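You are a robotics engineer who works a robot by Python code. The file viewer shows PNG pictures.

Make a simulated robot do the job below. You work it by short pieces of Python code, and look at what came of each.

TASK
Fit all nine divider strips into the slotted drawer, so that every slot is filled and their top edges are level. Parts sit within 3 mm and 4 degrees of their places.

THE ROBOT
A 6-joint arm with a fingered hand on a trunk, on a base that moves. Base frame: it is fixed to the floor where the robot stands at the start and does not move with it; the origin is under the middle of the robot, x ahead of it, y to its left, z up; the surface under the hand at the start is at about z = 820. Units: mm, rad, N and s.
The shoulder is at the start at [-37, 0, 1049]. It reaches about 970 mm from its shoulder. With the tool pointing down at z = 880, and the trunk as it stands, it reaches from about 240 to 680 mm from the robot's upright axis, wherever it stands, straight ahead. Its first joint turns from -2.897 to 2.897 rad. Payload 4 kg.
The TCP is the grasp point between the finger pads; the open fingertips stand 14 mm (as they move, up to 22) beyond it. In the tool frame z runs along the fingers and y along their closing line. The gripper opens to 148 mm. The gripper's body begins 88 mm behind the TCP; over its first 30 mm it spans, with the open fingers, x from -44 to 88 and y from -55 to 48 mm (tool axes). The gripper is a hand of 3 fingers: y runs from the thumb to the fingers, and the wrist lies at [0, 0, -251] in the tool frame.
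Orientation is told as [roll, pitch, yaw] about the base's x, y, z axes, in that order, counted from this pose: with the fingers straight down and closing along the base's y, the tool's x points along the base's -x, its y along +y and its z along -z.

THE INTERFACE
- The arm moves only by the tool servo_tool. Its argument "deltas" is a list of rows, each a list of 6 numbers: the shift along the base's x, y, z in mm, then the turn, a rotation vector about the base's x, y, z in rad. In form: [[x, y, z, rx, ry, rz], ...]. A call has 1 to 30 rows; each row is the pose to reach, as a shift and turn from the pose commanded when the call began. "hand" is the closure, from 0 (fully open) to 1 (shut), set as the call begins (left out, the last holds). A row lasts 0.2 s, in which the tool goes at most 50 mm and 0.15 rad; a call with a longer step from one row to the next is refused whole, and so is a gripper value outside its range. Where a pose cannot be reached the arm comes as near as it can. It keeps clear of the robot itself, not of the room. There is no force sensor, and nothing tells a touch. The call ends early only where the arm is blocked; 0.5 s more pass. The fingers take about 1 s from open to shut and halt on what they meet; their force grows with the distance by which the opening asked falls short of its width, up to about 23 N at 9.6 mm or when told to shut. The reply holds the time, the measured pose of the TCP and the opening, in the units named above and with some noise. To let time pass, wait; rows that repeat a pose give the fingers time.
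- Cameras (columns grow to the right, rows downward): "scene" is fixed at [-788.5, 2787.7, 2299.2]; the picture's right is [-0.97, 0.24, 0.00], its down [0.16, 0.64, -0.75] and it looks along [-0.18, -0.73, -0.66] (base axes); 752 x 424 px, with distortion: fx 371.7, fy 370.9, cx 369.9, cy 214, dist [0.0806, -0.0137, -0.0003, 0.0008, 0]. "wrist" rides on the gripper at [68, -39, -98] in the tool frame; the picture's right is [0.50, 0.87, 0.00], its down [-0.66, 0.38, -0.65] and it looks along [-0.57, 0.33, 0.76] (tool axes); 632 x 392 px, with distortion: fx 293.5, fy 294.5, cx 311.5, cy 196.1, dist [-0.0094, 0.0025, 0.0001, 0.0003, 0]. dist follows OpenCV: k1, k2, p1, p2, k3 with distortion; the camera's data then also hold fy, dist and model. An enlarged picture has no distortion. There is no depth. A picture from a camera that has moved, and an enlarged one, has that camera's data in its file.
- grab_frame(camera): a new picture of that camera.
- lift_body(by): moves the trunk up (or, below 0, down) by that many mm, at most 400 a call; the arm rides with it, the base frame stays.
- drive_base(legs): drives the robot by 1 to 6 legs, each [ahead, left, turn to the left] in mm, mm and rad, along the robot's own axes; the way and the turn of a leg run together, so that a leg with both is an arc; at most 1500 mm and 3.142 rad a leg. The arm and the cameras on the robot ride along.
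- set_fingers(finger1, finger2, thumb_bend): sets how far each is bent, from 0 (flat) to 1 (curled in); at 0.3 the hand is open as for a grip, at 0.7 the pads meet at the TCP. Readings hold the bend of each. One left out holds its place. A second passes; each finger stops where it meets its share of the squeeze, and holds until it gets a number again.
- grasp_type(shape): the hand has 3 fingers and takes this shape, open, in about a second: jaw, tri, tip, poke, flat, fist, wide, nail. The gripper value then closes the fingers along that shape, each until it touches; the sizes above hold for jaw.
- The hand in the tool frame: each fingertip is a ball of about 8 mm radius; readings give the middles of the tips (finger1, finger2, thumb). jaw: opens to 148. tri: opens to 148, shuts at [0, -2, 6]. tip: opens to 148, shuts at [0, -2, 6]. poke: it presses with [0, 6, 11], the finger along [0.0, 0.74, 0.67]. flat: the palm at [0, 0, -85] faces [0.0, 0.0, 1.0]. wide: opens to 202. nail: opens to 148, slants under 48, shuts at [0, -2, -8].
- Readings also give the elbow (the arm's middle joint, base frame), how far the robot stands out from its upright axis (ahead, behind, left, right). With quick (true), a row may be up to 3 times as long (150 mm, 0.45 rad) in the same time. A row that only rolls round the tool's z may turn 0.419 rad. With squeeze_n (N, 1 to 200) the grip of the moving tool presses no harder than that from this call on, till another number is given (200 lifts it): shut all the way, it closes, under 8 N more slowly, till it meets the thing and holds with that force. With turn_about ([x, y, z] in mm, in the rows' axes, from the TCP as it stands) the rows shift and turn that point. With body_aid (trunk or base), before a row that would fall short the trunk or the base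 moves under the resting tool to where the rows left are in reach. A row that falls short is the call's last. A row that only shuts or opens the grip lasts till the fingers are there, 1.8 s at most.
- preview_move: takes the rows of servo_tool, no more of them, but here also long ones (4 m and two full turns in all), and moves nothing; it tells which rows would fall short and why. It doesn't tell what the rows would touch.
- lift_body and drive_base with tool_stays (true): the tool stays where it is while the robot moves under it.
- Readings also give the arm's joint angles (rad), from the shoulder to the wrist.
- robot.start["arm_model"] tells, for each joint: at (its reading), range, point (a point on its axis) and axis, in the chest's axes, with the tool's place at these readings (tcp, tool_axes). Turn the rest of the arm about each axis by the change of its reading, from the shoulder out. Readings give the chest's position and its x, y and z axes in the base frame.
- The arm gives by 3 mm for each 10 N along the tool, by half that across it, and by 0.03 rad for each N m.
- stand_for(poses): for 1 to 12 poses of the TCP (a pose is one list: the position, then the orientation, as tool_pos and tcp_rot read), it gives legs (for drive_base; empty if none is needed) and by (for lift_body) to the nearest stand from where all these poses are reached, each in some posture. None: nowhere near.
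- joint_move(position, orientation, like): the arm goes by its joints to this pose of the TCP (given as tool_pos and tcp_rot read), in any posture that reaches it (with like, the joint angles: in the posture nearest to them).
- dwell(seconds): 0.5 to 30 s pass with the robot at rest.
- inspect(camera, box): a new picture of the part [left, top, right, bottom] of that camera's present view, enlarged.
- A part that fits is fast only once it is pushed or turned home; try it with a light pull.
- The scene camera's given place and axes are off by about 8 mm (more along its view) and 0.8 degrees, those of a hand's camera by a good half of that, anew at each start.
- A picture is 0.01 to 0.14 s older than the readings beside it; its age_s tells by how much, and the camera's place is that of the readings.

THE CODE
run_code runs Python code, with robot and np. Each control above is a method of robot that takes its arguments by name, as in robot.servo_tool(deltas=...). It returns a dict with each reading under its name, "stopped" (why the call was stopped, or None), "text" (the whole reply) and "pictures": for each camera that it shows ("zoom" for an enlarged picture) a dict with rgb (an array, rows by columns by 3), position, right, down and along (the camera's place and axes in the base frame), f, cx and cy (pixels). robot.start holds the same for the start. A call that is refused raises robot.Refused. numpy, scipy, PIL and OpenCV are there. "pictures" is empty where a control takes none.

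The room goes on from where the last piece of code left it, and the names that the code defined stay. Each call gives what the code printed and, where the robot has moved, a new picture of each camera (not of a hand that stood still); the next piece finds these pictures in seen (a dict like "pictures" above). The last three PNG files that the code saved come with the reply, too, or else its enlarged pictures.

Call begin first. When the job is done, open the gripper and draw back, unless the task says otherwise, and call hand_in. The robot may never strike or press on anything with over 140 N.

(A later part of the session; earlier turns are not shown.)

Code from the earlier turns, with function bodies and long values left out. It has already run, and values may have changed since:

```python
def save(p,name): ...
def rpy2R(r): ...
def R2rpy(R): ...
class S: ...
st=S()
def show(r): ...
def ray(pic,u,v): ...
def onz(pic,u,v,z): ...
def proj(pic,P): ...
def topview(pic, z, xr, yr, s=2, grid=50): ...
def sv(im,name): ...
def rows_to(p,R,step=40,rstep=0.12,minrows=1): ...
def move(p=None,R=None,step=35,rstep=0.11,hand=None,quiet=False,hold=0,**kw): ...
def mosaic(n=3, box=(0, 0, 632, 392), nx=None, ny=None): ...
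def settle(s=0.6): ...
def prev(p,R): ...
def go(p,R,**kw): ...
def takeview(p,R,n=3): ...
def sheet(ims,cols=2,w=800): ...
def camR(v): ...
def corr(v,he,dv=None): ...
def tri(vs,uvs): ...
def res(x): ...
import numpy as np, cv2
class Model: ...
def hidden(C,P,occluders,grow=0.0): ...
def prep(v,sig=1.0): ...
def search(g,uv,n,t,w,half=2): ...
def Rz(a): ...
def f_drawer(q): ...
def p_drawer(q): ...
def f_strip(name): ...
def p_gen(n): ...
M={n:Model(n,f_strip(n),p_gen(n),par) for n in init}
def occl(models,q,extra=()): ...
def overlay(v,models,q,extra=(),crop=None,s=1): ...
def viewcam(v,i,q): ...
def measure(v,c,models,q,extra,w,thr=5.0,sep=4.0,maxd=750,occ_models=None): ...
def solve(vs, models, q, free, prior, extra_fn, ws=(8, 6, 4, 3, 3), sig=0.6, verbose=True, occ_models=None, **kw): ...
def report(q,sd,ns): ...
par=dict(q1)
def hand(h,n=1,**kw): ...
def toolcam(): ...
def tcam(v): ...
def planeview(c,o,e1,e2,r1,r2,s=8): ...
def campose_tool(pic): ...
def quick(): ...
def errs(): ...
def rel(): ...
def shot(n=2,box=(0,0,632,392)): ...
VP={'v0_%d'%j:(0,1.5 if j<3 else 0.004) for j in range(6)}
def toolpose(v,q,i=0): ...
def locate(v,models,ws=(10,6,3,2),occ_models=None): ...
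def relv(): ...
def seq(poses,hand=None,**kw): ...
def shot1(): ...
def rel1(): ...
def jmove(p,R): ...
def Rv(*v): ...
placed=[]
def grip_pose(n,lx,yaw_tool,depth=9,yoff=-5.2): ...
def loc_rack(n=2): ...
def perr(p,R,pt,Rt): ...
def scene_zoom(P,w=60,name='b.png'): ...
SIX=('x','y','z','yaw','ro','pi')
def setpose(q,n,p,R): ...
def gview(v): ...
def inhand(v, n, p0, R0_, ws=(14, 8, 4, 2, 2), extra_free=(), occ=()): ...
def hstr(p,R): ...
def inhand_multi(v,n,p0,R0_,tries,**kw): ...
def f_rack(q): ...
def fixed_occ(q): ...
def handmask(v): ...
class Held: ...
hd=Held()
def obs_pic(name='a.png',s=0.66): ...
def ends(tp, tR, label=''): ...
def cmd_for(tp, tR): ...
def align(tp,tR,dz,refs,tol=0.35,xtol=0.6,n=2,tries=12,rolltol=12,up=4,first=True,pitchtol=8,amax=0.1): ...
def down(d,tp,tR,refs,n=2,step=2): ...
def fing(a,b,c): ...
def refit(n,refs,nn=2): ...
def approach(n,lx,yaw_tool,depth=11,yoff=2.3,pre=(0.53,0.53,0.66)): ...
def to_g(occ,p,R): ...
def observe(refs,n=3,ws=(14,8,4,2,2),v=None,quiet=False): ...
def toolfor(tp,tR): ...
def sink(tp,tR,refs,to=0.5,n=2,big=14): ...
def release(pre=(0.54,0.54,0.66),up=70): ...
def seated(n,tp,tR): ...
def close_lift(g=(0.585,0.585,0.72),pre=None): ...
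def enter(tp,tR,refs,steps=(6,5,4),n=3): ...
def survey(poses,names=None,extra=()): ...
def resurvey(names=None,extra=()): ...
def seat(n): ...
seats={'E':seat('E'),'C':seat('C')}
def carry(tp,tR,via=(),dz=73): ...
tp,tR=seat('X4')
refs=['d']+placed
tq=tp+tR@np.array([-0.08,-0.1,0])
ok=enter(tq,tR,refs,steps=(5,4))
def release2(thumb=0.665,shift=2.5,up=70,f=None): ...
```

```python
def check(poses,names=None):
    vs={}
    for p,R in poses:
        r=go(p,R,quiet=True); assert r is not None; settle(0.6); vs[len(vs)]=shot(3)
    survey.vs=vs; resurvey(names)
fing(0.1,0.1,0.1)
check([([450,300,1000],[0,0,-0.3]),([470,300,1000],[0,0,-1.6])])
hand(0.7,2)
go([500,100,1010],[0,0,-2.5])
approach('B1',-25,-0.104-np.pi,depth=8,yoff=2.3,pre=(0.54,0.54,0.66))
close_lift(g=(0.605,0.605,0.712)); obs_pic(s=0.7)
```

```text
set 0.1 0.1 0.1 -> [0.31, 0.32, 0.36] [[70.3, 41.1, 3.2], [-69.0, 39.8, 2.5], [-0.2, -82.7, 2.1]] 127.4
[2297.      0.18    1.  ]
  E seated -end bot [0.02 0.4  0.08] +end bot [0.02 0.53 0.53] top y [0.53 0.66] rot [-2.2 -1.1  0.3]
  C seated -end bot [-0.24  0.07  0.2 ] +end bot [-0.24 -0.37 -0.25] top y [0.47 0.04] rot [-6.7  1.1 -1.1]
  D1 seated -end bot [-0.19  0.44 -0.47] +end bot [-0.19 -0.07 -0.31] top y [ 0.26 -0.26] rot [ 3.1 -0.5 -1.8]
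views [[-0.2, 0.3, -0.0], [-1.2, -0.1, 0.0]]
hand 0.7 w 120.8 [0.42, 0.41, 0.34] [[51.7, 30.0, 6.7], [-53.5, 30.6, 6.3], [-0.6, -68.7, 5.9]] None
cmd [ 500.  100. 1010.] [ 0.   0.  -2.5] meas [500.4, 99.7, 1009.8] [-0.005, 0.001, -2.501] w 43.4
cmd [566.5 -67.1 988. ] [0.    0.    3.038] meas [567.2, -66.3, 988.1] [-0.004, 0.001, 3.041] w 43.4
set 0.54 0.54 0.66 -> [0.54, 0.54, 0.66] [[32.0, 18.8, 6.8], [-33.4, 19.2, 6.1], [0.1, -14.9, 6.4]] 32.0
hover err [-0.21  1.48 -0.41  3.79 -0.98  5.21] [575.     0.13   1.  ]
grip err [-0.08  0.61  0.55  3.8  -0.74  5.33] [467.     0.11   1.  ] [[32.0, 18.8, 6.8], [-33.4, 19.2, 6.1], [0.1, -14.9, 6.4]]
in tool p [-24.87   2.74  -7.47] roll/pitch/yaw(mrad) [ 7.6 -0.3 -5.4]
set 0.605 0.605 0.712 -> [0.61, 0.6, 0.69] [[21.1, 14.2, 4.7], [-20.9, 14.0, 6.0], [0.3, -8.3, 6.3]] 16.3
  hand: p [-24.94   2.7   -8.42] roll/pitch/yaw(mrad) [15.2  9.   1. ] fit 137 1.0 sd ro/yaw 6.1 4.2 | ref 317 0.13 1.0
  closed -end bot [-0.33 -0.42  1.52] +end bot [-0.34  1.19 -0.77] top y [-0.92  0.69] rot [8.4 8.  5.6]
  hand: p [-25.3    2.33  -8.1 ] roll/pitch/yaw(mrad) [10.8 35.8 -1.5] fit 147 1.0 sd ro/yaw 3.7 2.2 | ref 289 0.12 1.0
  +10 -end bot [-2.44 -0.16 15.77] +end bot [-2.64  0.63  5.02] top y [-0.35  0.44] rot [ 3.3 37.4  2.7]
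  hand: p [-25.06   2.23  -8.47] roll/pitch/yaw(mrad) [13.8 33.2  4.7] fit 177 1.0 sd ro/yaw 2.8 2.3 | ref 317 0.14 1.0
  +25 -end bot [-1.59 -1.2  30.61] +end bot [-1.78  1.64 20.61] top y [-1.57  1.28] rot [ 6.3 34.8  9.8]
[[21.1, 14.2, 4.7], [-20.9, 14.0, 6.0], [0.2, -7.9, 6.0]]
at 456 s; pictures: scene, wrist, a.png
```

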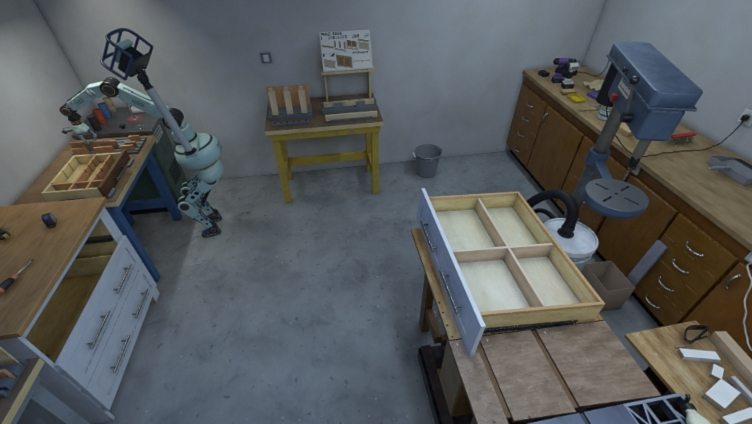

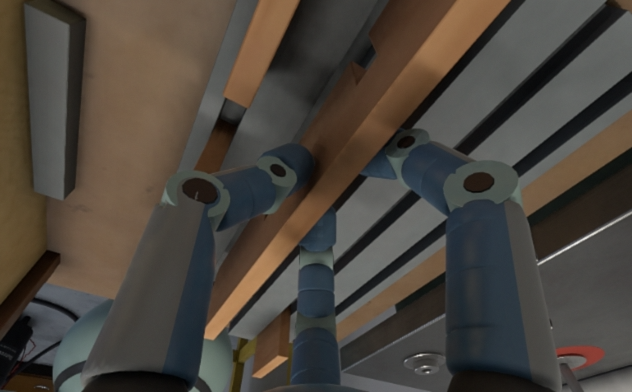

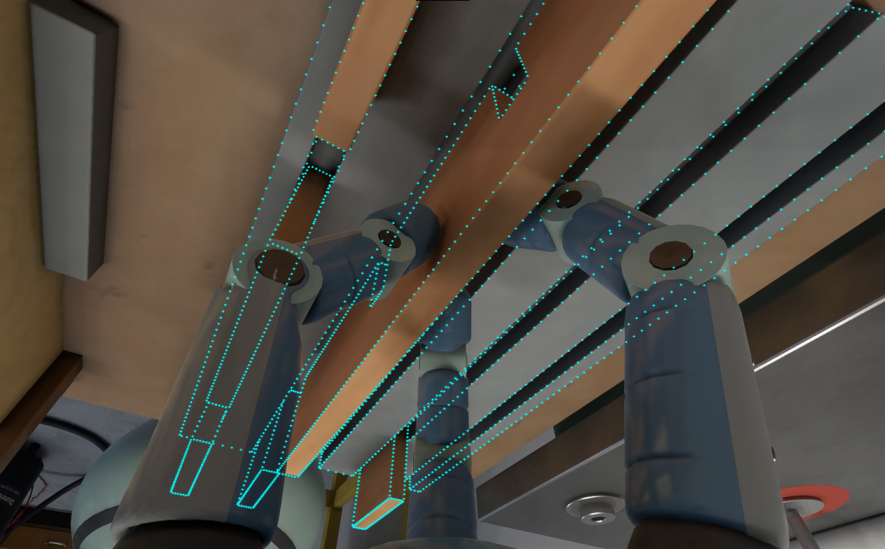

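```python
tp,tR=seat('X2'); seats['B1']=(tp,tR); refs=['d']+placed
carry(tp,tR,via=[([480,0,1010],st.R),([470,100,1010],[0,0,-1.675]),([470,200,1010],[0,0,-0.104])])
tq=tp+tR@np.array([-0.2,-0.1,0])
ok=align(tq,tR,73,refs,tol=0.35,xtol=0.35,n=3,tries=12); print(ok); obs_pic(); print(st.last['fingertips']); scene_zoom(tp+[0,0,30],100);
```

```text
cmd [467.7 284.4 979. ] [-0.014 -0.033 -0.108] meas [468.5, 285.1, 978.6] [-0.013, -0.034, -0.112] w 15.2
  hand: p [-25.29   2.27  -7.47] roll/pitch/yaw(mrad) [26.9 52.  10.8] fit 140 1.0 sd ro/yaw 2.2 1.6 | ref 669 0.22 1.0
   -end bot [ -0.65   2.15 100.55] +end bot [-0.68  2.37 96.  ] top y [1.34 1.57] rot [13.4 15.8  0.7]
cmd [467.4 282.9 953.4] [-0.027 -0.049 -0.108] meas [468.2, 282.6, 952.4] [-0.023, -0.051, -0.112] w 15.2
  hand: p [-25.33   2.37  -7.24] roll/pitch/yaw(mrad) [26.4 52.5 10.9] fit 154 0.99 sd ro/yaw 2.2 1.5 | ref 591 0.25 1.0
  try0 -end bot [ 0.55 -0.51 73.52] +end bot [ 0.55 -0.19 72.88] top y [-0.55 -0.23] rot [0.6 2.2 1.1]
  hand: p [-25.34   2.35  -7.27] roll/pitch/yaw(mrad) [26.6 52.5 11. ] fit 137 0.99 sd ro/yaw 2.3 1.6 | ref 592 0.24 1.0
  try1 -end bot [-0.4  -0.18 73.34] +end bot [-0.4   0.14 72.68] top y [-0.22  0.1 ] rot [0.7 2.3 1.1]
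  hand: p [-25.32   2.37  -7.23] roll/pitch/yaw(mrad) [26.5 52.4 10.9] fit 142 1.0 sd ro/yaw 2.3 1.6 | ref 591 0.24 1.0
  try2 -end bot [-0.21 -0.06 73.22] +end bot [-0.21  0.25 72.6 ] top y [-0.09  0.21] rot [0.6 2.1 1.1]
True
[[21.1, 14.2, 4.7], [-20.9, 14.0, 6.0], [-0.1, -8.6, 6.1]]
at 476 s; pictures: scene, wrist, a.png, b.png
```

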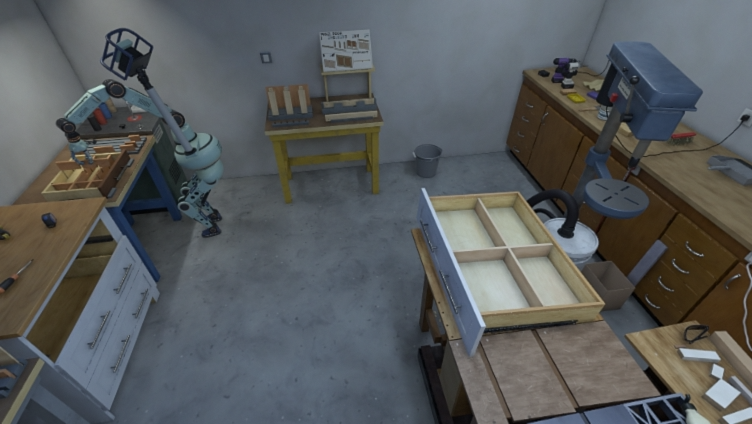

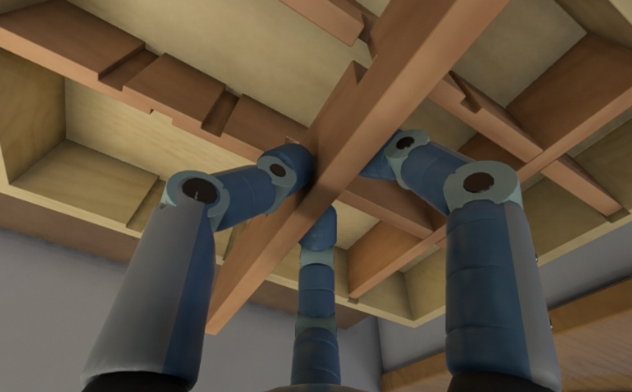

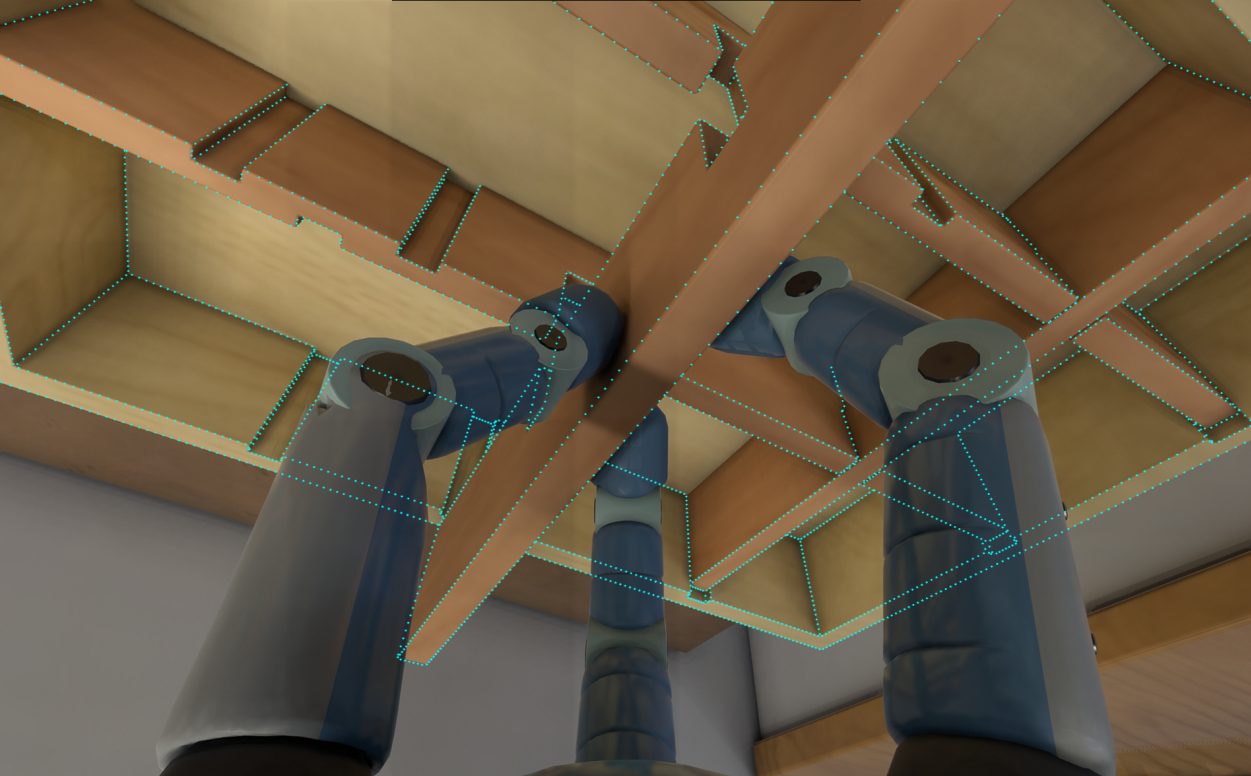

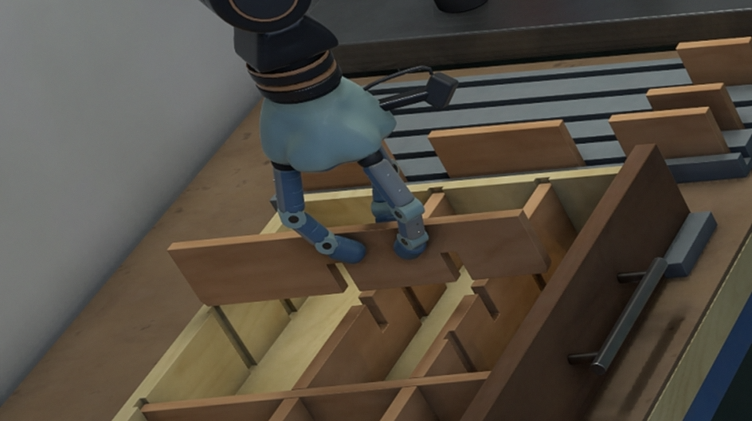

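```python
ok=enter(tq,tR,refs,steps=(6,5,6))
if ok: ok=sink(tq,tR,refs,to=33,n=2,big=12)
if ok: ok=enter(tq,tR,refs,steps=(5,4))
if ok: ok=sink(tq,tR,refs,to=8,n=2,big=9)
print(ok); obs_pic(s=0.6)
```

```text
start -end bot [-0.21 -0.06 73.22] +end bot [-0.21  0.25 72.6 ] top y [-0.09  0.21] rot [0.6 2.1 1.1]
  hand: p [-25.36   2.41  -7.15] roll/pitch/yaw(mrad) [26.3 53.  11.1] fit 141 0.99 sd ro/yaw 2.4 1.5 | ref 553 0.25 1.0
  down -end bot [-0.12 -0.39 67.34] +end bot [-0.12 -0.12 66.65] top y [-0.4  -0.13] rot [0.2 2.4 0.9]
  hand: p [-25.52   2.42  -6.77] roll/pitch/yaw(mrad) [29.7 55.7  9.2] fit 153 0.99 sd ro/yaw 2.1 1.3 | ref 557 0.28 1.0
  down -end bot [ 0.1   0.28 62.32] +end bot [ 0.1  -0.15 60.87] top y [ 0.04 -0.39] rot [ 3.9  5.  -1.5]
  hand: p [-25.44   2.46  -6.84] roll/pitch/yaw(mrad) [28.4 55.1 10.7] fit 146 1.0 sd ro/yaw 2.2 1.3 | ref 504 0.29 1.0
  down -end bot [ 0.32  0.28 56.39] +end bot [ 0.32  0.35 54.98] top y [0.13 0.2 ] rot [2.6 4.9 0.2]
  hand: p [-25.36   2.51  -6.64] roll/pitch/yaw(mrad) [27.2 55.9 10.9] fit 164 1.0 sd ro/yaw 2.6 1.7 | ref 580 0.24 1.0
  down -end bot [ 0.08  0.2  44.54] +end bot [ 0.08  0.39 42.89] top y [0.1  0.29] rot [1.7 5.7 0.6]
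  hand: p [-25.38   2.56  -6.51] roll/pitch/yaw(mrad) [25.8 56.2 10.3] fit 161 1.0 sd ro/yaw 2.6 1.7 | ref 559 0.29 1.0
  down -end bot [ 0.06  0.37 33.39] +end bot [ 0.05  0.37 31.74] top y [0.36 0.35] rot [ 0.3  5.7 -0. ]
  start -end bot [ 0.06  0.37 33.39] +end bot [ 0.05  0.37 31.74] top y [0.36 0.35] rot [ 0.3  5.7 -0. ]
  hand: p [-25.31   2.42  -6.76] roll/pitch/yaw(mrad) [28.6 53.4  9.2] fit 148 1.0 sd ro/yaw 2.1 1.3 | ref 413 0.24 1.0
  down -end bot [ 0.35  0.69 28.45] +end bot [ 0.35  0.37 27.63] top y [0.49 0.17] rot [ 3.4  2.9 -1.1]
  hand: p [-25.43   2.36  -6.71] roll/pitch/yaw(mrad) [28.1 60.6  9.6] fit 138 1.0 sd ro/yaw 2.3 1.4 | ref 381 0.18 1.0
  down -end bot [-0.07  0.6  24.8 ] +end bot [-0.09  0.29 21.5 ] top y [0.45 0.15] rot [ 2.3 11.5 -1.1]
  hand: p [-25.43   2.25  -6.8 ] roll/pitch/yaw(mrad) [30.1 63.9 10.1] fit 151 1.0 sd ro/yaw 3.0 1.9 | ref 465 0.29 1.0
  down -end bot [-0.3   0.16 16.74] +end bot [-0.33 -0.12 12.72] top y [-0.12 -0.39] rot [ 4.5 14.  -1. ]
  hand: p [-25.5    2.26  -6.68] roll/pitch/yaw(mrad) [30.5 68.7 11.4] fit 132 1.0 sd ro/yaw 3.5 3.4 | ref 439 0.36 1.0
  down -end bot [-0.4   0.07 10.69] +end bot [-0.46  0.29  5.1 ] top y [-0.23 -0.01] rot [ 5.  19.5  0.7]
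True
at 489 s; pictures: scene, wrist, a.png
```

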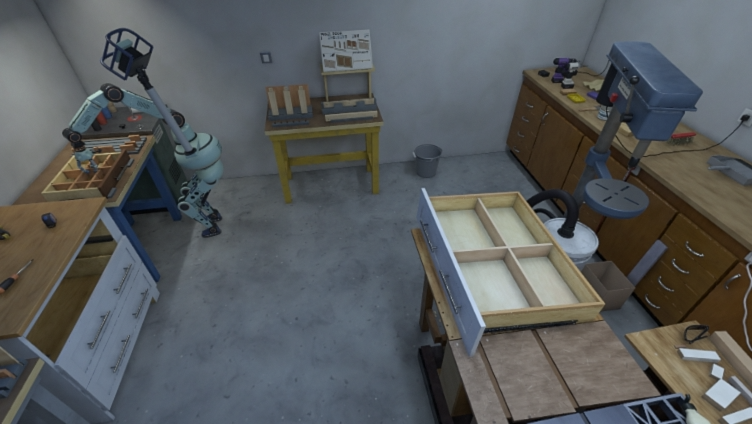

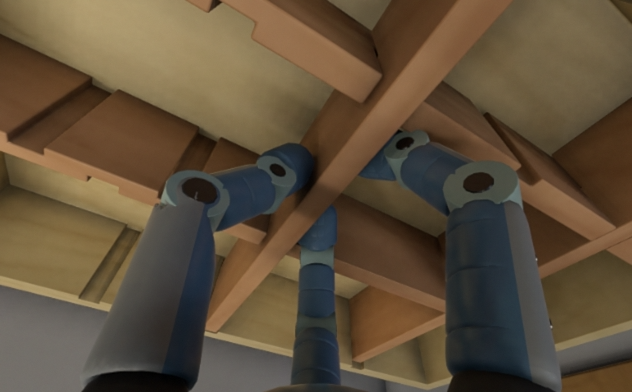

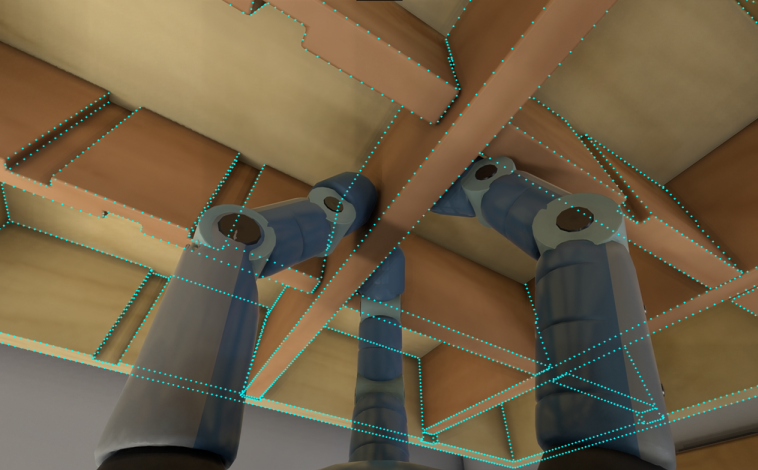

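```python
release2(up=120)
survey([([470,330,1030],[0,0,-1.5]),([420,200,1040],[0,0,-0.1]),([470,170,1030],[0,0,1.2]),([540,230,1030],[0,0,-2.9])] if False else [([470,170,1030],[0,0,1.2]),([420,200,1040],[0,0,-0.1]),([470,330,1030],[0,0,-1.5]),([530,230,1030],[0,0,-2.9])])
sv(sheet([survey.vs[i]['rgb'] for i in (1,2)],1,1100),'a.png')
```

```text
[[24.3, 12.9, 7.5], [-25.1, 13.6, 6.4], [0.1, -14.4, 4.2]]
[5513.      0.13    1.  ]
  E seated -end bot [-0.23  0.46 -0.1 ] +end bot [-0.23  0.49 -0.18] top y [0.43 0.46] rot [0.5 0.2 0.1]
  C seated -end bot [-0.28 -0.12 -0.15] +end bot [-0.28 -0.04 -0.1 ] top y [0.25 0.33] rot [-6.1 -0.1  0.2]
  D1 seated -end bot [-0.35  0.43  0.05] +end bot [-0.35  0.61 -0.21] top y [-0.44 -0.26] rot [14.5  0.9  0.6]
  B1 seated -end bot [-0.17 -0.33 -0.05] +end bot [-0.17 -0.37 -0.06] top y [-0.43 -0.47] rot [ 1.7  0.  -0.1]
views [[-0.0, 1.2, -0.0], [0.2, -0.9, 0.8], [0.2, -0.6, 1.6], [0.5, -0.8, -0.6]]
at 511 s; pictures: scene, wrist, a.png
```

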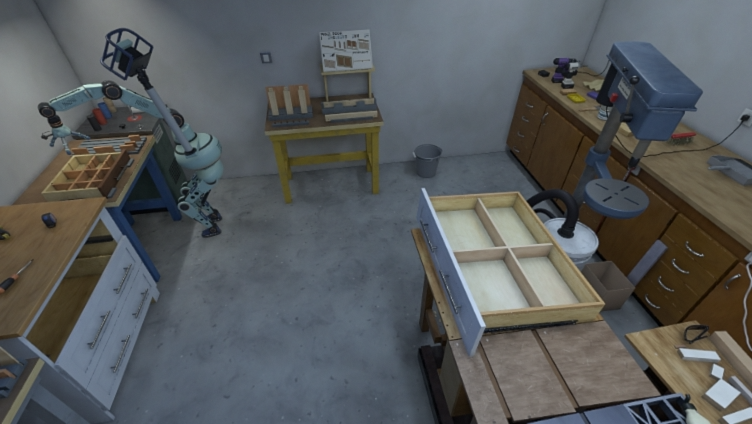

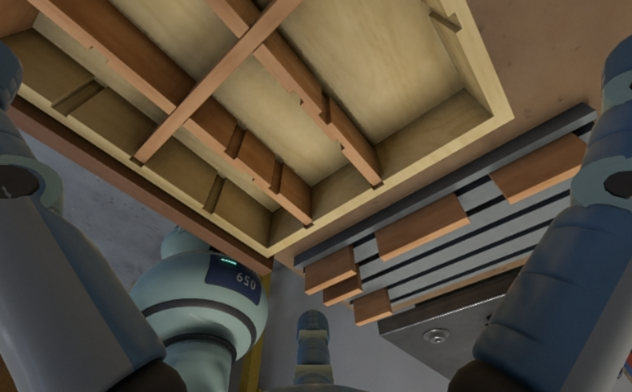

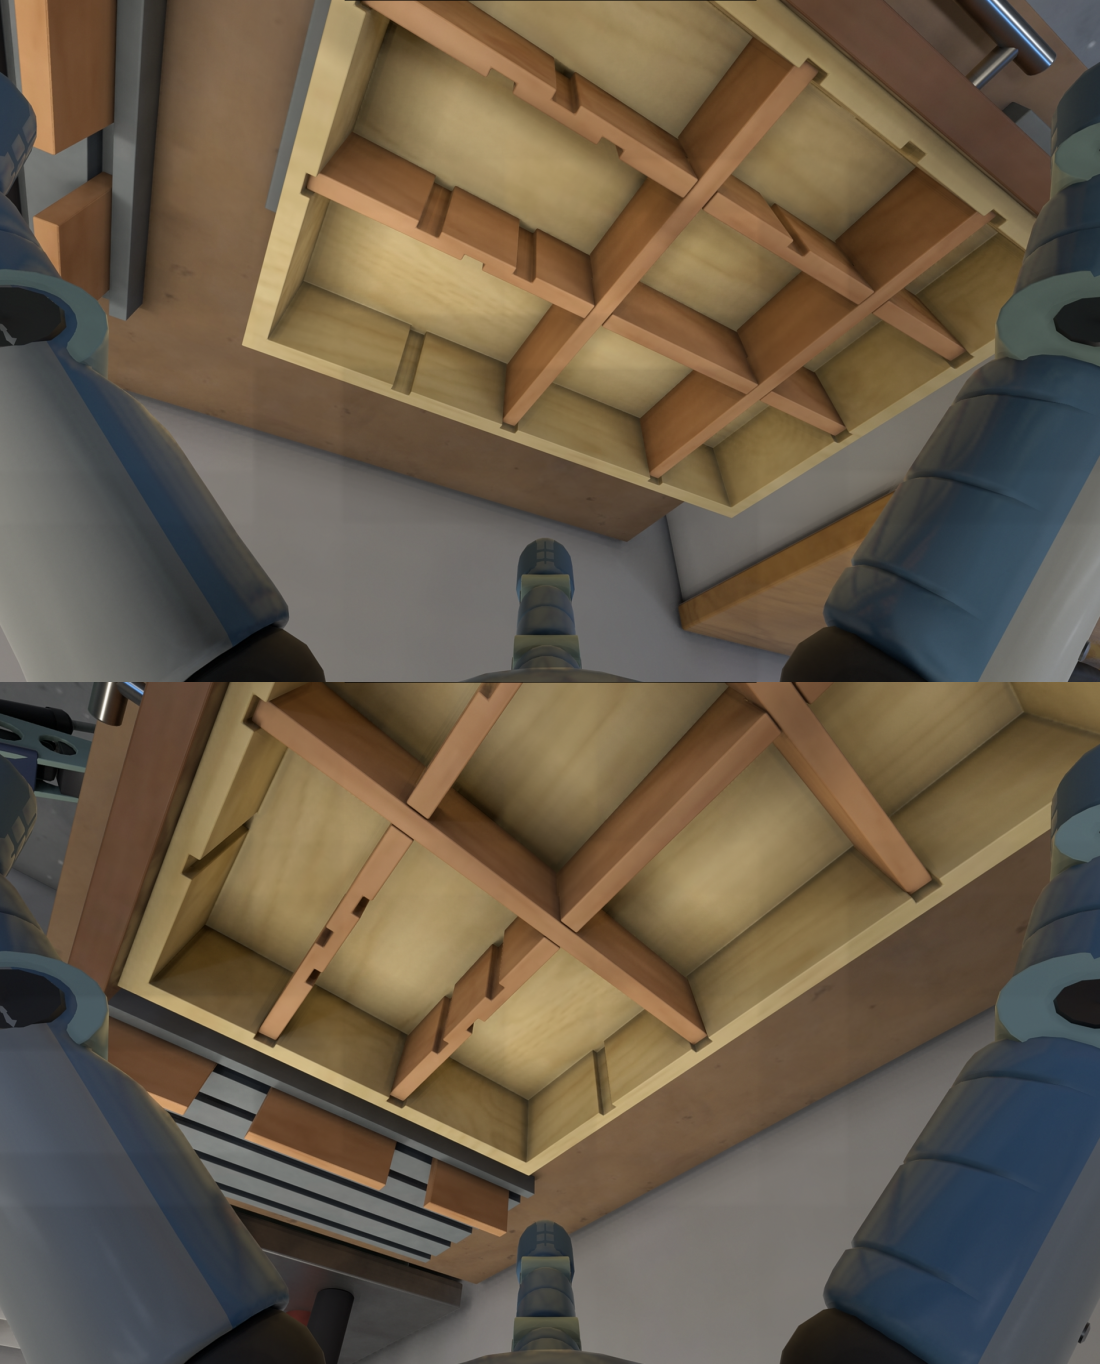

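```python
go([480,100,1030],[0,0,-1.5],quiet=True); robot.grasp_type(shape='jaw'); hand(0.7,4)
approach('A2',0,-0.104,depth=8,yoff=2.3,pre=(0.54,0.54,0.66))
close_lift(g=(0.605,0.605,0.712)); obs_pic(s=0.7)
```

```text
hand 0.7 w 44.0 [0.58, 0.58, 0.58] [[26.2, 15.3, 5.6], [-26.3, 15.0, 6.1], [0.0, -31.3, 5.6]] None
cmd [476.4 -16.  987.9] [ 0.     0.    -0.104] meas [475.9, -18.3, 988.1] [-0.001, 0.006, -0.1] w 44.4
set 0.54 0.54 0.66 -> [0.54, 0.54, 0.66] [[32.3, 19.6, 6.0], [-33.2, 19.1, 5.5], [-0.2, -15.5, 6.1]] 32.3
hover err [-0.3   1.16 -0.   -1.69  5.99  0.16] [303.     0.15   1.  ]
grip err [ 0.69 -0.24 -0.12 -1.72  5.8  -0.06] [267.     0.17   1.  ] [[32.3, 19.6, 6.0], [-33.2, 19.1, 5.5], [-0.2, -15.5, 6.1]]
in tool p [ 0.75  2.45 -8.13] roll/pitch/yaw(mrad) [-5.4 -5.3  0.7]
set 0.605 0.605 0.712 -> [0.6, 0.6, 0.69] [[23.0, 14.4, 6.3], [-21.1, 14.7, 5.5], [0.0, -7.6, 6.1]] 16.3
  hand: p [ 0.76  3.24 -9.21] roll/pitch/yaw(mrad) [  3.8 -12.5   0.6] fit 78 1.0 sd ro/yaw 13.6 2.8 | ref 193 0.15 1.0
  closed -end bot [0.31 1.36 0.45] +end bot [0.3  1.33 1.43] top y [0.73 0.71] rot [10.4 -8.2 -0.2]
  hand: p [ 0.8   3.17 -9.34] roll/pitch/yaw(mrad) [  0.1 -11.    1.5] fit 73 1.0 sd ro/yaw 10.0 2.6 | ref 211 0.15 1.0
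  +10 -end bot [ 0.18  0.83 11.33] +end bot [ 0.17  0.95 12.11] top y [0.41 0.53] rot [ 6.9 -6.5  1. ]
  hand: p [ 0.83  3.1  -9.47] roll/pitch/yaw(mrad) [-3.6 -9.7  2.3] fit 86 1.0 sd ro/yaw 3.0 2.4 | ref 236 0.15 1.0
  +25 -end bot [-0.07  0.29 26.38] +end bot [-0.08  0.52 26.98] top y [0.14 0.37] rot [ 2.5 -5.   1.9]
[[23.0, 14.4, 6.3], [-21.1, 14.7, 5.5], [-0.4, -8.4, 5.1]]
at 531 s; pictures: scene, wrist, a.png
```

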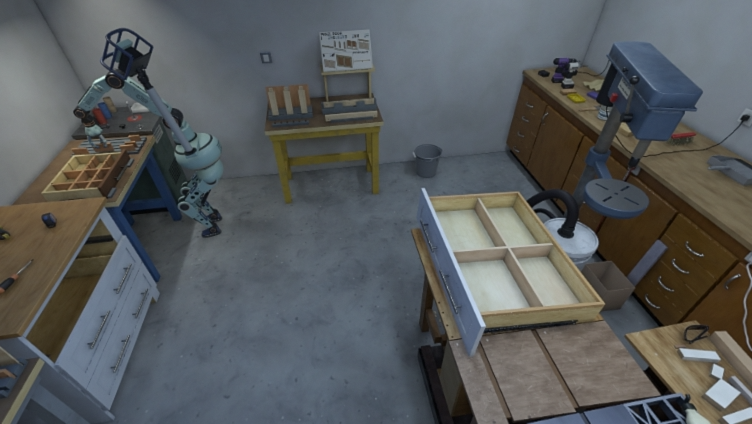

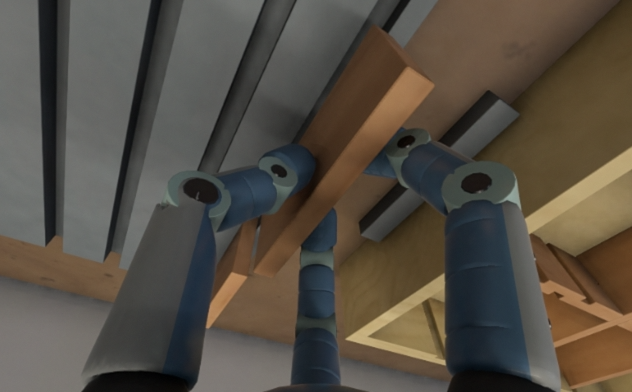

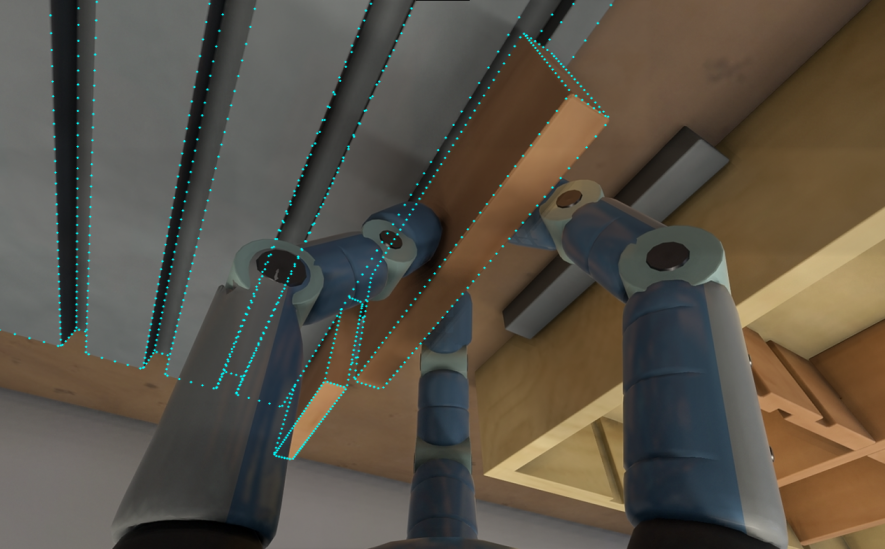

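```python
for n in ('A1','A2','A3','B2','D2'): M[n]=Model(n,f_strip(n),p_gen(n),par,ds=1.5)
tp,tR=seat('back'); seats['A2']=(tp,tR); refs=['d']+placed
carry(tp,tR,dz=71)
tq=tp+tR@np.array([-0.15,-0.14,0])
ok=align(tq,tR,71,refs,tol=0.35,xtol=0.6,n=3,tries=12); print(ok); obs_pic(); print(st.last['fingertips'])
```

```text
cmd [567.6 187.7 978.8] [ 0.004  0.01  -0.106] meas [567.7, 186.5, 977.7] [0.004, 0.005, -0.103] w 15.9
  hand: p [ 0.68  3.05 -9.38] roll/pitch/yaw(mrad) [  0.2 -10.7   2.6] fit 162 0.98 sd ro/yaw 1.1 1.3 | ref 404 0.14 1.0
   -end bot [ 0.5   0.49 99.3 ] +end bot [  0.49   0.83 100.14] top y [0.29 0.64] rot [ 3.3 -7.   2.9]
cmd [567.4 187.2 950.1] [ 0.     0.017 -0.109] meas [568.1, 187.4, 950.0] [0.003, 0.015, -0.113] w 16.0
  hand: p [ 0.67  3.03 -9.42] roll/pitch/yaw(mrad) [ 0.4 -9.6  2.7] fit 162 0.98 sd ro/yaw 1.2 1.3 | ref 372 0.17 1.0
  try0 -end bot [ 0.38  1.35 71.5 ] +end bot [ 0.38  0.68 71.1 ] top y [1.08 0.41] rot [ 4.5  3.3 -5.6]
  hand: p [ 0.67  3.   -9.42] roll/pitch/yaw(mrad) [ 1.6 -9.3  3.1] fit 156 0.98 sd ro/yaw 1.1 1.2 | ref 349 0.15 1.0
  try1 -end bot [-0.15 -0.45 70.72] +end bot [-0.15  0.22 70.47] top y [-0.5   0.17] rot [0.8 2.1 5.6]
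  hand: p [ 0.67  2.97 -9.42] roll/pitch/yaw(mrad) [ 2.4 -9.1  3. ] fit 149 0.98 sd ro/yaw 1.2 1.3 | ref 348 0.16 1.0
  try2 -end bot [-0.62 -0.86 71.55] +end bot [-0.62 -0.55 70.92] top y [-0.56 -0.24] rot [-5.1  5.3  2.6]
  hand: p [ 0.67  2.97 -9.41] roll/pitch/yaw(mrad) [ 2.7 -9.2  3.2] fit 154 0.98 sd ro/yaw 1.2 1.3 | ref 339 0.15 1.0
  try3 -end bot [ 0.16 -0.2  71.8 ] +end bot [ 0.16  0.14 71.23] top y [0.1  0.44] rot [-5.   4.8  2.8]
True
[[20.2, 14.0, 6.3], [-21.1, 14.7, 5.5], [-0.4, -8.4, 5.1]]
at 546 s; pictures: scene, wrist, a.png
```

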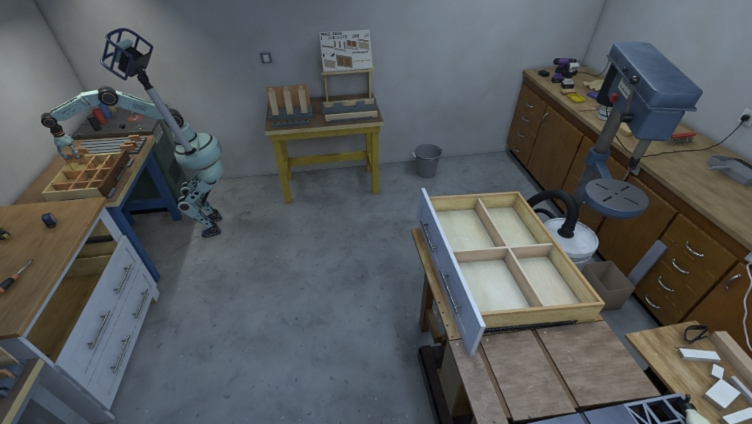

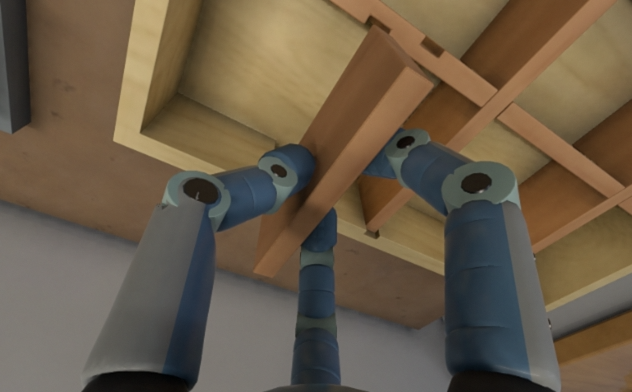

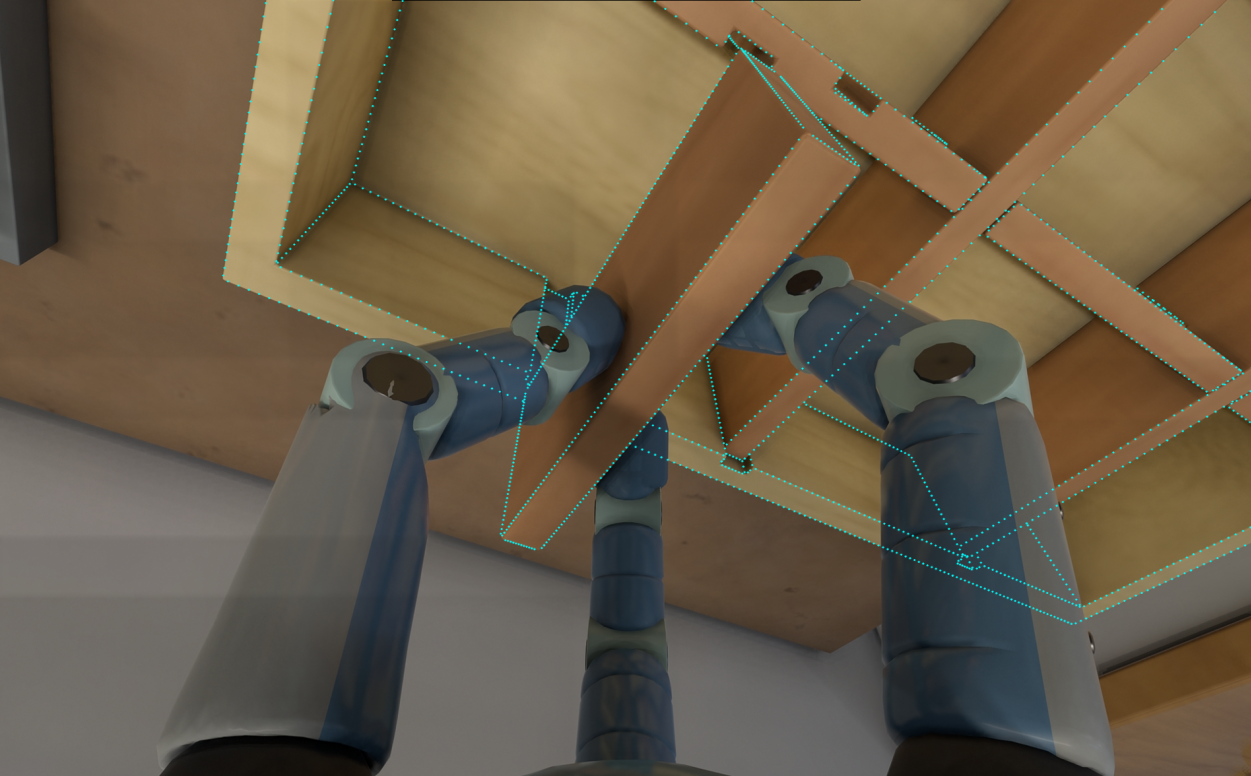

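```python
ok=enter(tq,tR,refs,steps=(4,5,5,4))
if ok: ok=sink(tq,tR,refs,to=2,n=2,big=17)
print(ok)
if ok:
    release2(up=70); refit('A2',['d']+placed,3); seated('A2',tp,tR)
scene_zoom(tp+[0,0,10],70);
```

```text
start -end bot [ 0.16 -0.2  71.8 ] +end bot [ 0.16  0.14 71.23] top y [0.1  0.44] rot [-5.   4.8  2.8]
  hand: p [ 0.67  2.96 -9.42] roll/pitch/yaw(mrad) [ 2.9 -9.2  3.2] fit 166 0.99 sd ro/yaw 1.1 1.2 | ref 330 0.18 1.0
  down -end bot [ 0.26 -0.15 66.84] +end bot [ 0.26  0.18 66.24] top y [0.13 0.47] rot [-4.8  5.1  2.8]
  hand: p [ 0.67  2.96 -9.42] roll/pitch/yaw(mrad) [ 2.9 -9.4  3.3] fit 167 0.99 sd ro/yaw 1.1 1.2 | ref 338 0.15 1.0
  down -end bot [ 0.34 -0.12 62.08] +end bot [ 0.33  0.21 61.49] top y [0.17 0.51] rot [-5.   5.   2.8]
  hand: p [ 0.67  2.99 -9.35] roll/pitch/yaw(mrad) [  2.6 -10.6   2.8] fit 144 1.0 sd ro/yaw 1.2 1.4 | ref 346 0.19 1.0
  down -end bot [ 0.63  0.05 57.  ] +end bot [ 0.63  0.33 56.55] top y [0.36 0.64] rot [-5.3  3.8  2.3]
  hand: p [ 0.67  2.98 -9.38] roll/pitch/yaw(mrad) [  2.7 -10.2   3. ] fit 154 1.0 sd ro/yaw 1.2 1.3 | ref 348 0.14 1.0
  down -end bot [ 0.19  0.04 52.95] +end bot [ 0.18  0.36 52.43] top y [0.34 0.66] rot [-5.   4.4  2.7]
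  hand: p [ 0.65  2.97 -9.28] roll/pitch/yaw(mrad) [  2.5 -10.4   2. ] fit 174 1.0 sd ro/yaw 1.7 1.7 | ref 329 0.14 1.0
  down -end bot [ 0.51  0.16 36.24] +end bot [ 0.5   0.37 35.61] top y [0.47 0.69] rot [-5.3  5.3  1.8]
  hand: p [ 0.64  2.93 -9.16] roll/pitch/yaw(mrad) [  5.5 -13.    1.7] fit 140 0.99 sd ro/yaw 2.1 2.5 | ref 292 0.19 1.0
  down -end bot [-0.24  0.17 18.56] +end bot [-0.25  0.34 18.23] top y [0.3  0.48] rot [-2.3  2.8  1.5]
  hand: p [ 0.64  2.85 -9.02] roll/pitch/yaw(mrad) [ 10.6 -14.5   1. ] fit 151 1.0 sd ro/yaw 2.5 3.1 | ref 280 0.19 1.0
  down -end bot [0.19 0.43 2.46] +end bot [0.19 0.58 2.27] top y [0.22 0.37] rot [3.5 1.6 1.2]
True
[[25.5, 12.4, 5.6], [-28.2, 13.0, 7.2], [-0.6, -14.3, 4.8]]
A2 moved by [ -0.17  -0.65  -1.32   8.08 -10.6    0.77] (421, np.float64(0.151316672736728), np.float64(1.0))
  A2 seated -end bot [-0.14 -1.78 -1.27] +end bot [-0.14 -0.82 -1.36] top y [-1.14 -0.18] rot [-10.6   0.7   8.1]
at 562 s; pictures: scene, wrist, b.png
```

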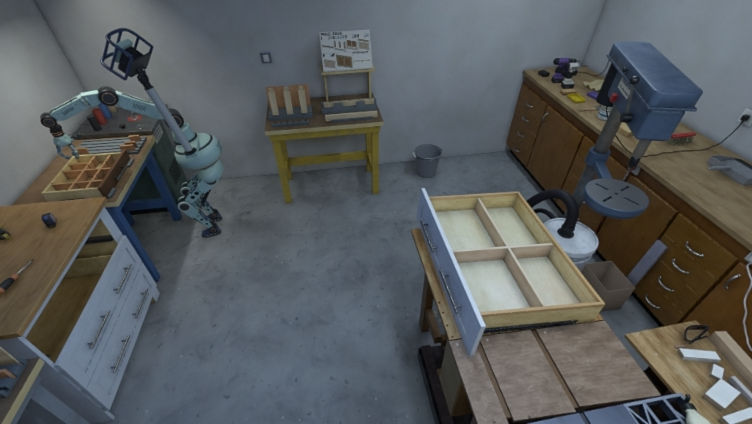

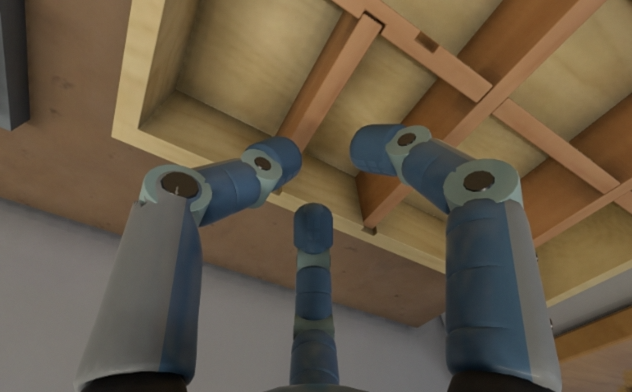

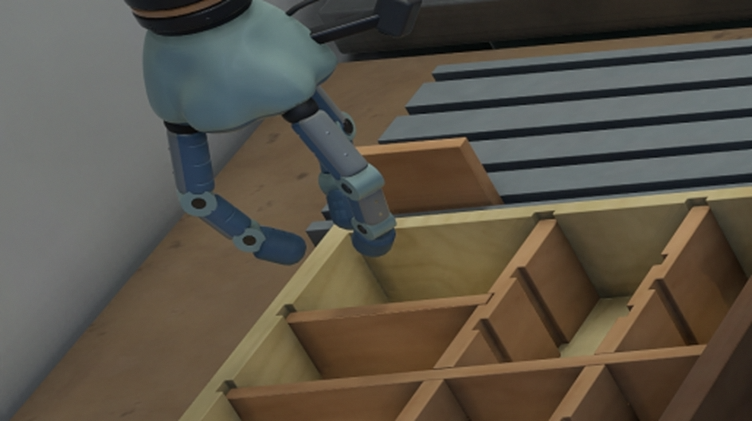

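```python
def refit_seated(n):
    setpose(par,n,*seats[n]); v=refit.v; pr=dict(VP); pr.update({n+s:(par[n+s],sdv) for s,sdv in zip(SIX,(0.8,0.5,0.1,0.008,0.008,0.001))})
    q,sd=solve({0:v},[M[k] for k in ['d']+placed],par,list(VP)+[n+s for s in SIX],pr,fixed_occ,ws=(10,6,3,2),verbose=False)
    par.update({n+s:q[n+s] for s in SIX}); seated(n,*seats[n])
refit_seated('A2')
def fetch(n,place,off,g=(0.605,0.605,0.712),pre=(0.54,0.54,0.66),yoff=2.6,depth=8,dz=71):
    global tp,tR,tq,refs
    move([st.p[0],st.p[1],max(st.p[2],990)],step=20,quiet=True)
    approach(n,0,-0.104,depth=depth,yoff=yoff,pre=pre); close_lift(g=g)
    assert st.last['width']>8 and abs(hd.p[2]+depth)<4
    tp,tR=seat(place); seats[n]=(tp,tR); refs=['d']+placed
    carry(tp,tR,dz=dz); tq=tp+tR@np.array([off[0],off[1],0])
    ok=align(tq,tR,dz,refs,tol=0.35,xtol=0.6,n=3,tries=12); print(ok,st.last['fingertips']); return ok
ok=fetch('A1','m2',(-0.37,-0.25),dz=67); obs_pic()
```

```text
A2 seated -end bot [-0.18 -1.32 -0.01] +end bot [-0.18 -0.54 -0.01] top y [-1.26 -0.48] rot [-1.  -0.   6.5]
cmd [625.5 -31.9 988. ] [ 0.     0.    -0.104] meas [626.7, -32.3, 988.1] [0.005, 0.001, -0.104] w 21.9
set 0.54 0.54 0.66 -> [0.54, 0.54, 0.66] [[32.8, 19.1, 5.7], [-33.9, 19.4, 5.2], [0.7, -15.4, 5.6]] 31.8
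hover err [0.13 0.64 0.23 3.07 1.3  1.17] [186.     0.18   1.  ]
grip err [0.11 0.6  0.17 1.92 1.26 0.52] [174.    0.2   1. ] [[32.8, 19.1, 5.7], [-33.9, 19.4, 5.2], [0.7, -15.4, 5.6]]
in tool p [ 0.06  2.   -7.82] roll/pitch/yaw(mrad) [-1.7 -2.4 -0.6]
set 0.605 0.605 0.712 -> [0.6, 0.6, 0.7] [[21.6, 14.6, 6.2], [-20.9, 14.6, 7.4], [0.2, -7.5, 7.3]] 16.2
  hand: p [-0.    3.42 -8.5 ] roll/pitch/yaw(mrad) [-10.    2.9  -2.4] fit 101 1.0 sd ro/yaw 15.7 5.8 | ref 74 0.22 1.0
  closed -end bot [0.32 0.94 0.53] +end bot [0.31 0.67 0.17] top y [1.3  1.03] rot [-5.9  4.1 -3. ]
  hand: p [ 0.06  3.2  -8.78] roll/pitch/yaw(mrad) [-13.6  10.8   1. ] fit 114 1.0 sd ro/yaw 5.7 2.6 | ref 71 0.15 1.0
  +10 -end bot [-0.65  0.34 10.99] +end bot [-0.65  0.49  9.99] top y [1.06 1.21] rot [-12.1  11.2   1.8]
  hand: p [ 0.06  3.14 -8.81] roll/pitch/yaw(mrad) [-8.2 11.3  0.8] fit 149 1.0 sd ro/yaw 2.5 2.1 | ref 75 0.23 1.0
  +25 -end bot [-0.43  0.67 25.32] +end bot [-0.43  0.8  24.28] top y [0.97 1.1 ] rot [-4.9 11.6  1.5]
[[20.6, 14.4, 6.2], [-20.7, 13.6, 5.7], [0.2, -7.5, 7.3]]
cmd [461.8 228.9 979.4] [ 0.008 -0.011 -0.105] meas [462.9, 227.6, 980.0] [0.007, -0.006, -0.104] w 16.3
  hand: p [-0.03  3.15 -8.9 ] roll/pitch/yaw(mrad) [-5.6 10.7  0.8] fit 121 0.99 sd ro/yaw 1.7 1.8 | ref 833 0.17 0.99
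   -end bot [  0.4    0.73 101.44] +end bot [  0.4    0.77 101.17] top y [0.66 0.71] rot [1.1 3.1 0.5]
cmd [461.2 228.3 945.1] [ 0.007 -0.014 -0.105] meas [461.9, 227.4, 944.7] [0.005, -0.016, -0.104] w 16.3
  hand: p [-0.04  3.12 -8.86] roll/pitch/yaw(mrad) [-5.6 11.3 -0.5] fit 131 1.0 sd ro/yaw 1.5 1.7 | ref 707 0.22 0.99
  try0 -end bot [ 0.26  0.47 64.83] +end bot [ 0.26  0.39 65.18] top y [0.51 0.43] rot [-0.7 -3.9 -0.9]
  hand: p [-0.03  3.13 -8.88] roll/pitch/yaw(mrad) [-5.7 11.4 -0.4] fit 131 1.0 sd ro/yaw 1.5 1.7 | ref 721 0.21 0.99
  try1 -end bot [ 0.15  0.31 67.32] +end bot [ 0.15  0.23 67.67] top y [0.35 0.27] rot [-0.7 -3.9 -0.9]
True [[20.6, 14.4, 6.2], [-20.7, 13.6, 5.7], [0.2, -7.5, 7.3]]
at 585 s; pictures: scene, wrist, a.png
```

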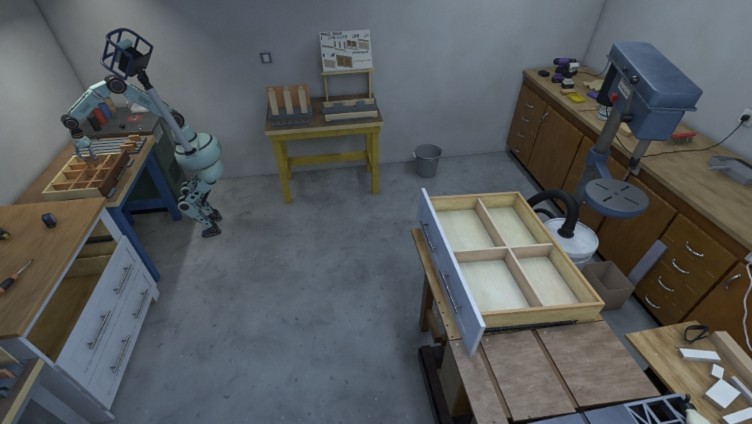

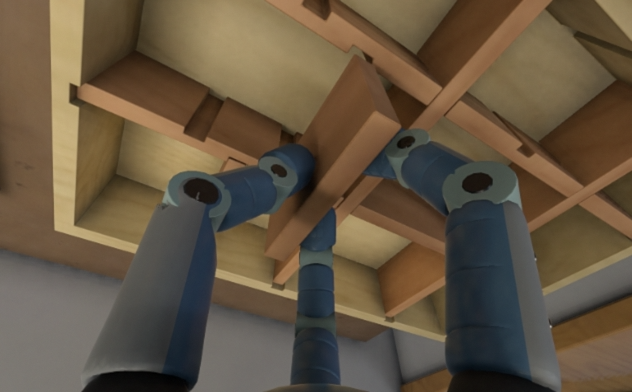

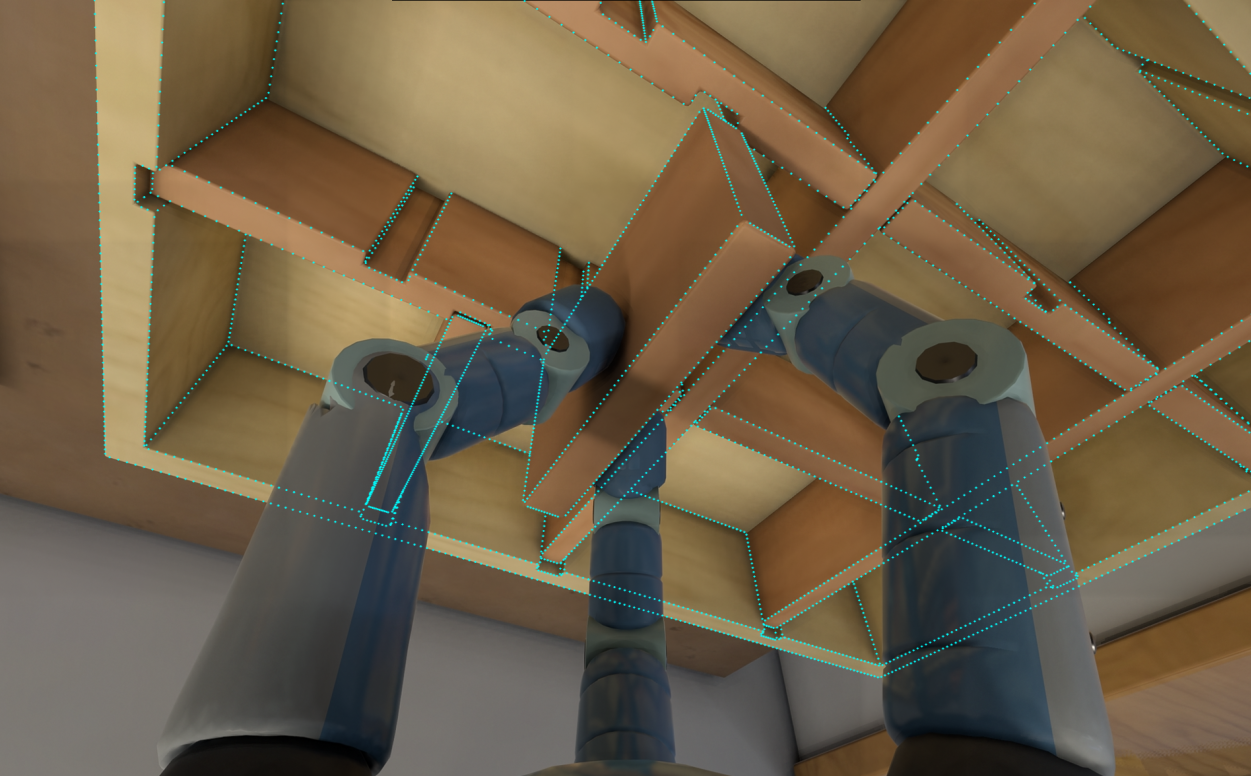

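```python
def recheck(names=('C','E')):
    pr=dict(VP); fr=[]
    for n in names:
        pr.update({n+'x':(par[n+'x'],0.4),n+'y':(par[n+'y'],0.6)}); fr+=[n+'x',n+'y']
    q,sd=solve({0:observe.v2},[M[k] for k in ['d']+placed],observe.q,list(VP)+fr,pr,fixed_occ,ws=(5,3,2),verbose=False)
    out={}
    for n in names:
        d=seats[n][1].T@(M[n].pose(q)[0]-seats[n][0]); out[n]=d; print(n,'along b %.2f, toward front %.2f'%(d[0],d[1]),'sd',round(sd[n+'y'],2))
    par.update({k:q[k] for k in fr}); return out
d=recheck()
observe(refs,v=observe.v,n=3); tq=tp+tR@np.array([-(d['C'][1]+d['E'][1])/2,(d['C'][0]+d['E'][0])/2,0]); ends(tq,tR);
```

```text
C along b -0.79, toward front 0.23 sd 0.1
E along b -0.05, toward front 0.50 sd 0.15
  hand: p [-0.04  3.14 -8.86] roll/pitch/yaw(mrad) [-5.8 11.1 -0.3] fit 135 0.99 sd ro/yaw 1.5 1.7 | ref 746 0.2 0.99
   -end bot [ 0.15  0.51 67.3 ] +end bot [ 0.15  0.44 67.68] top y [0.58 0.5 ] rot [-1.  -4.3 -0.8]
at 585 s; pictures: none, as the robot has not moved
```

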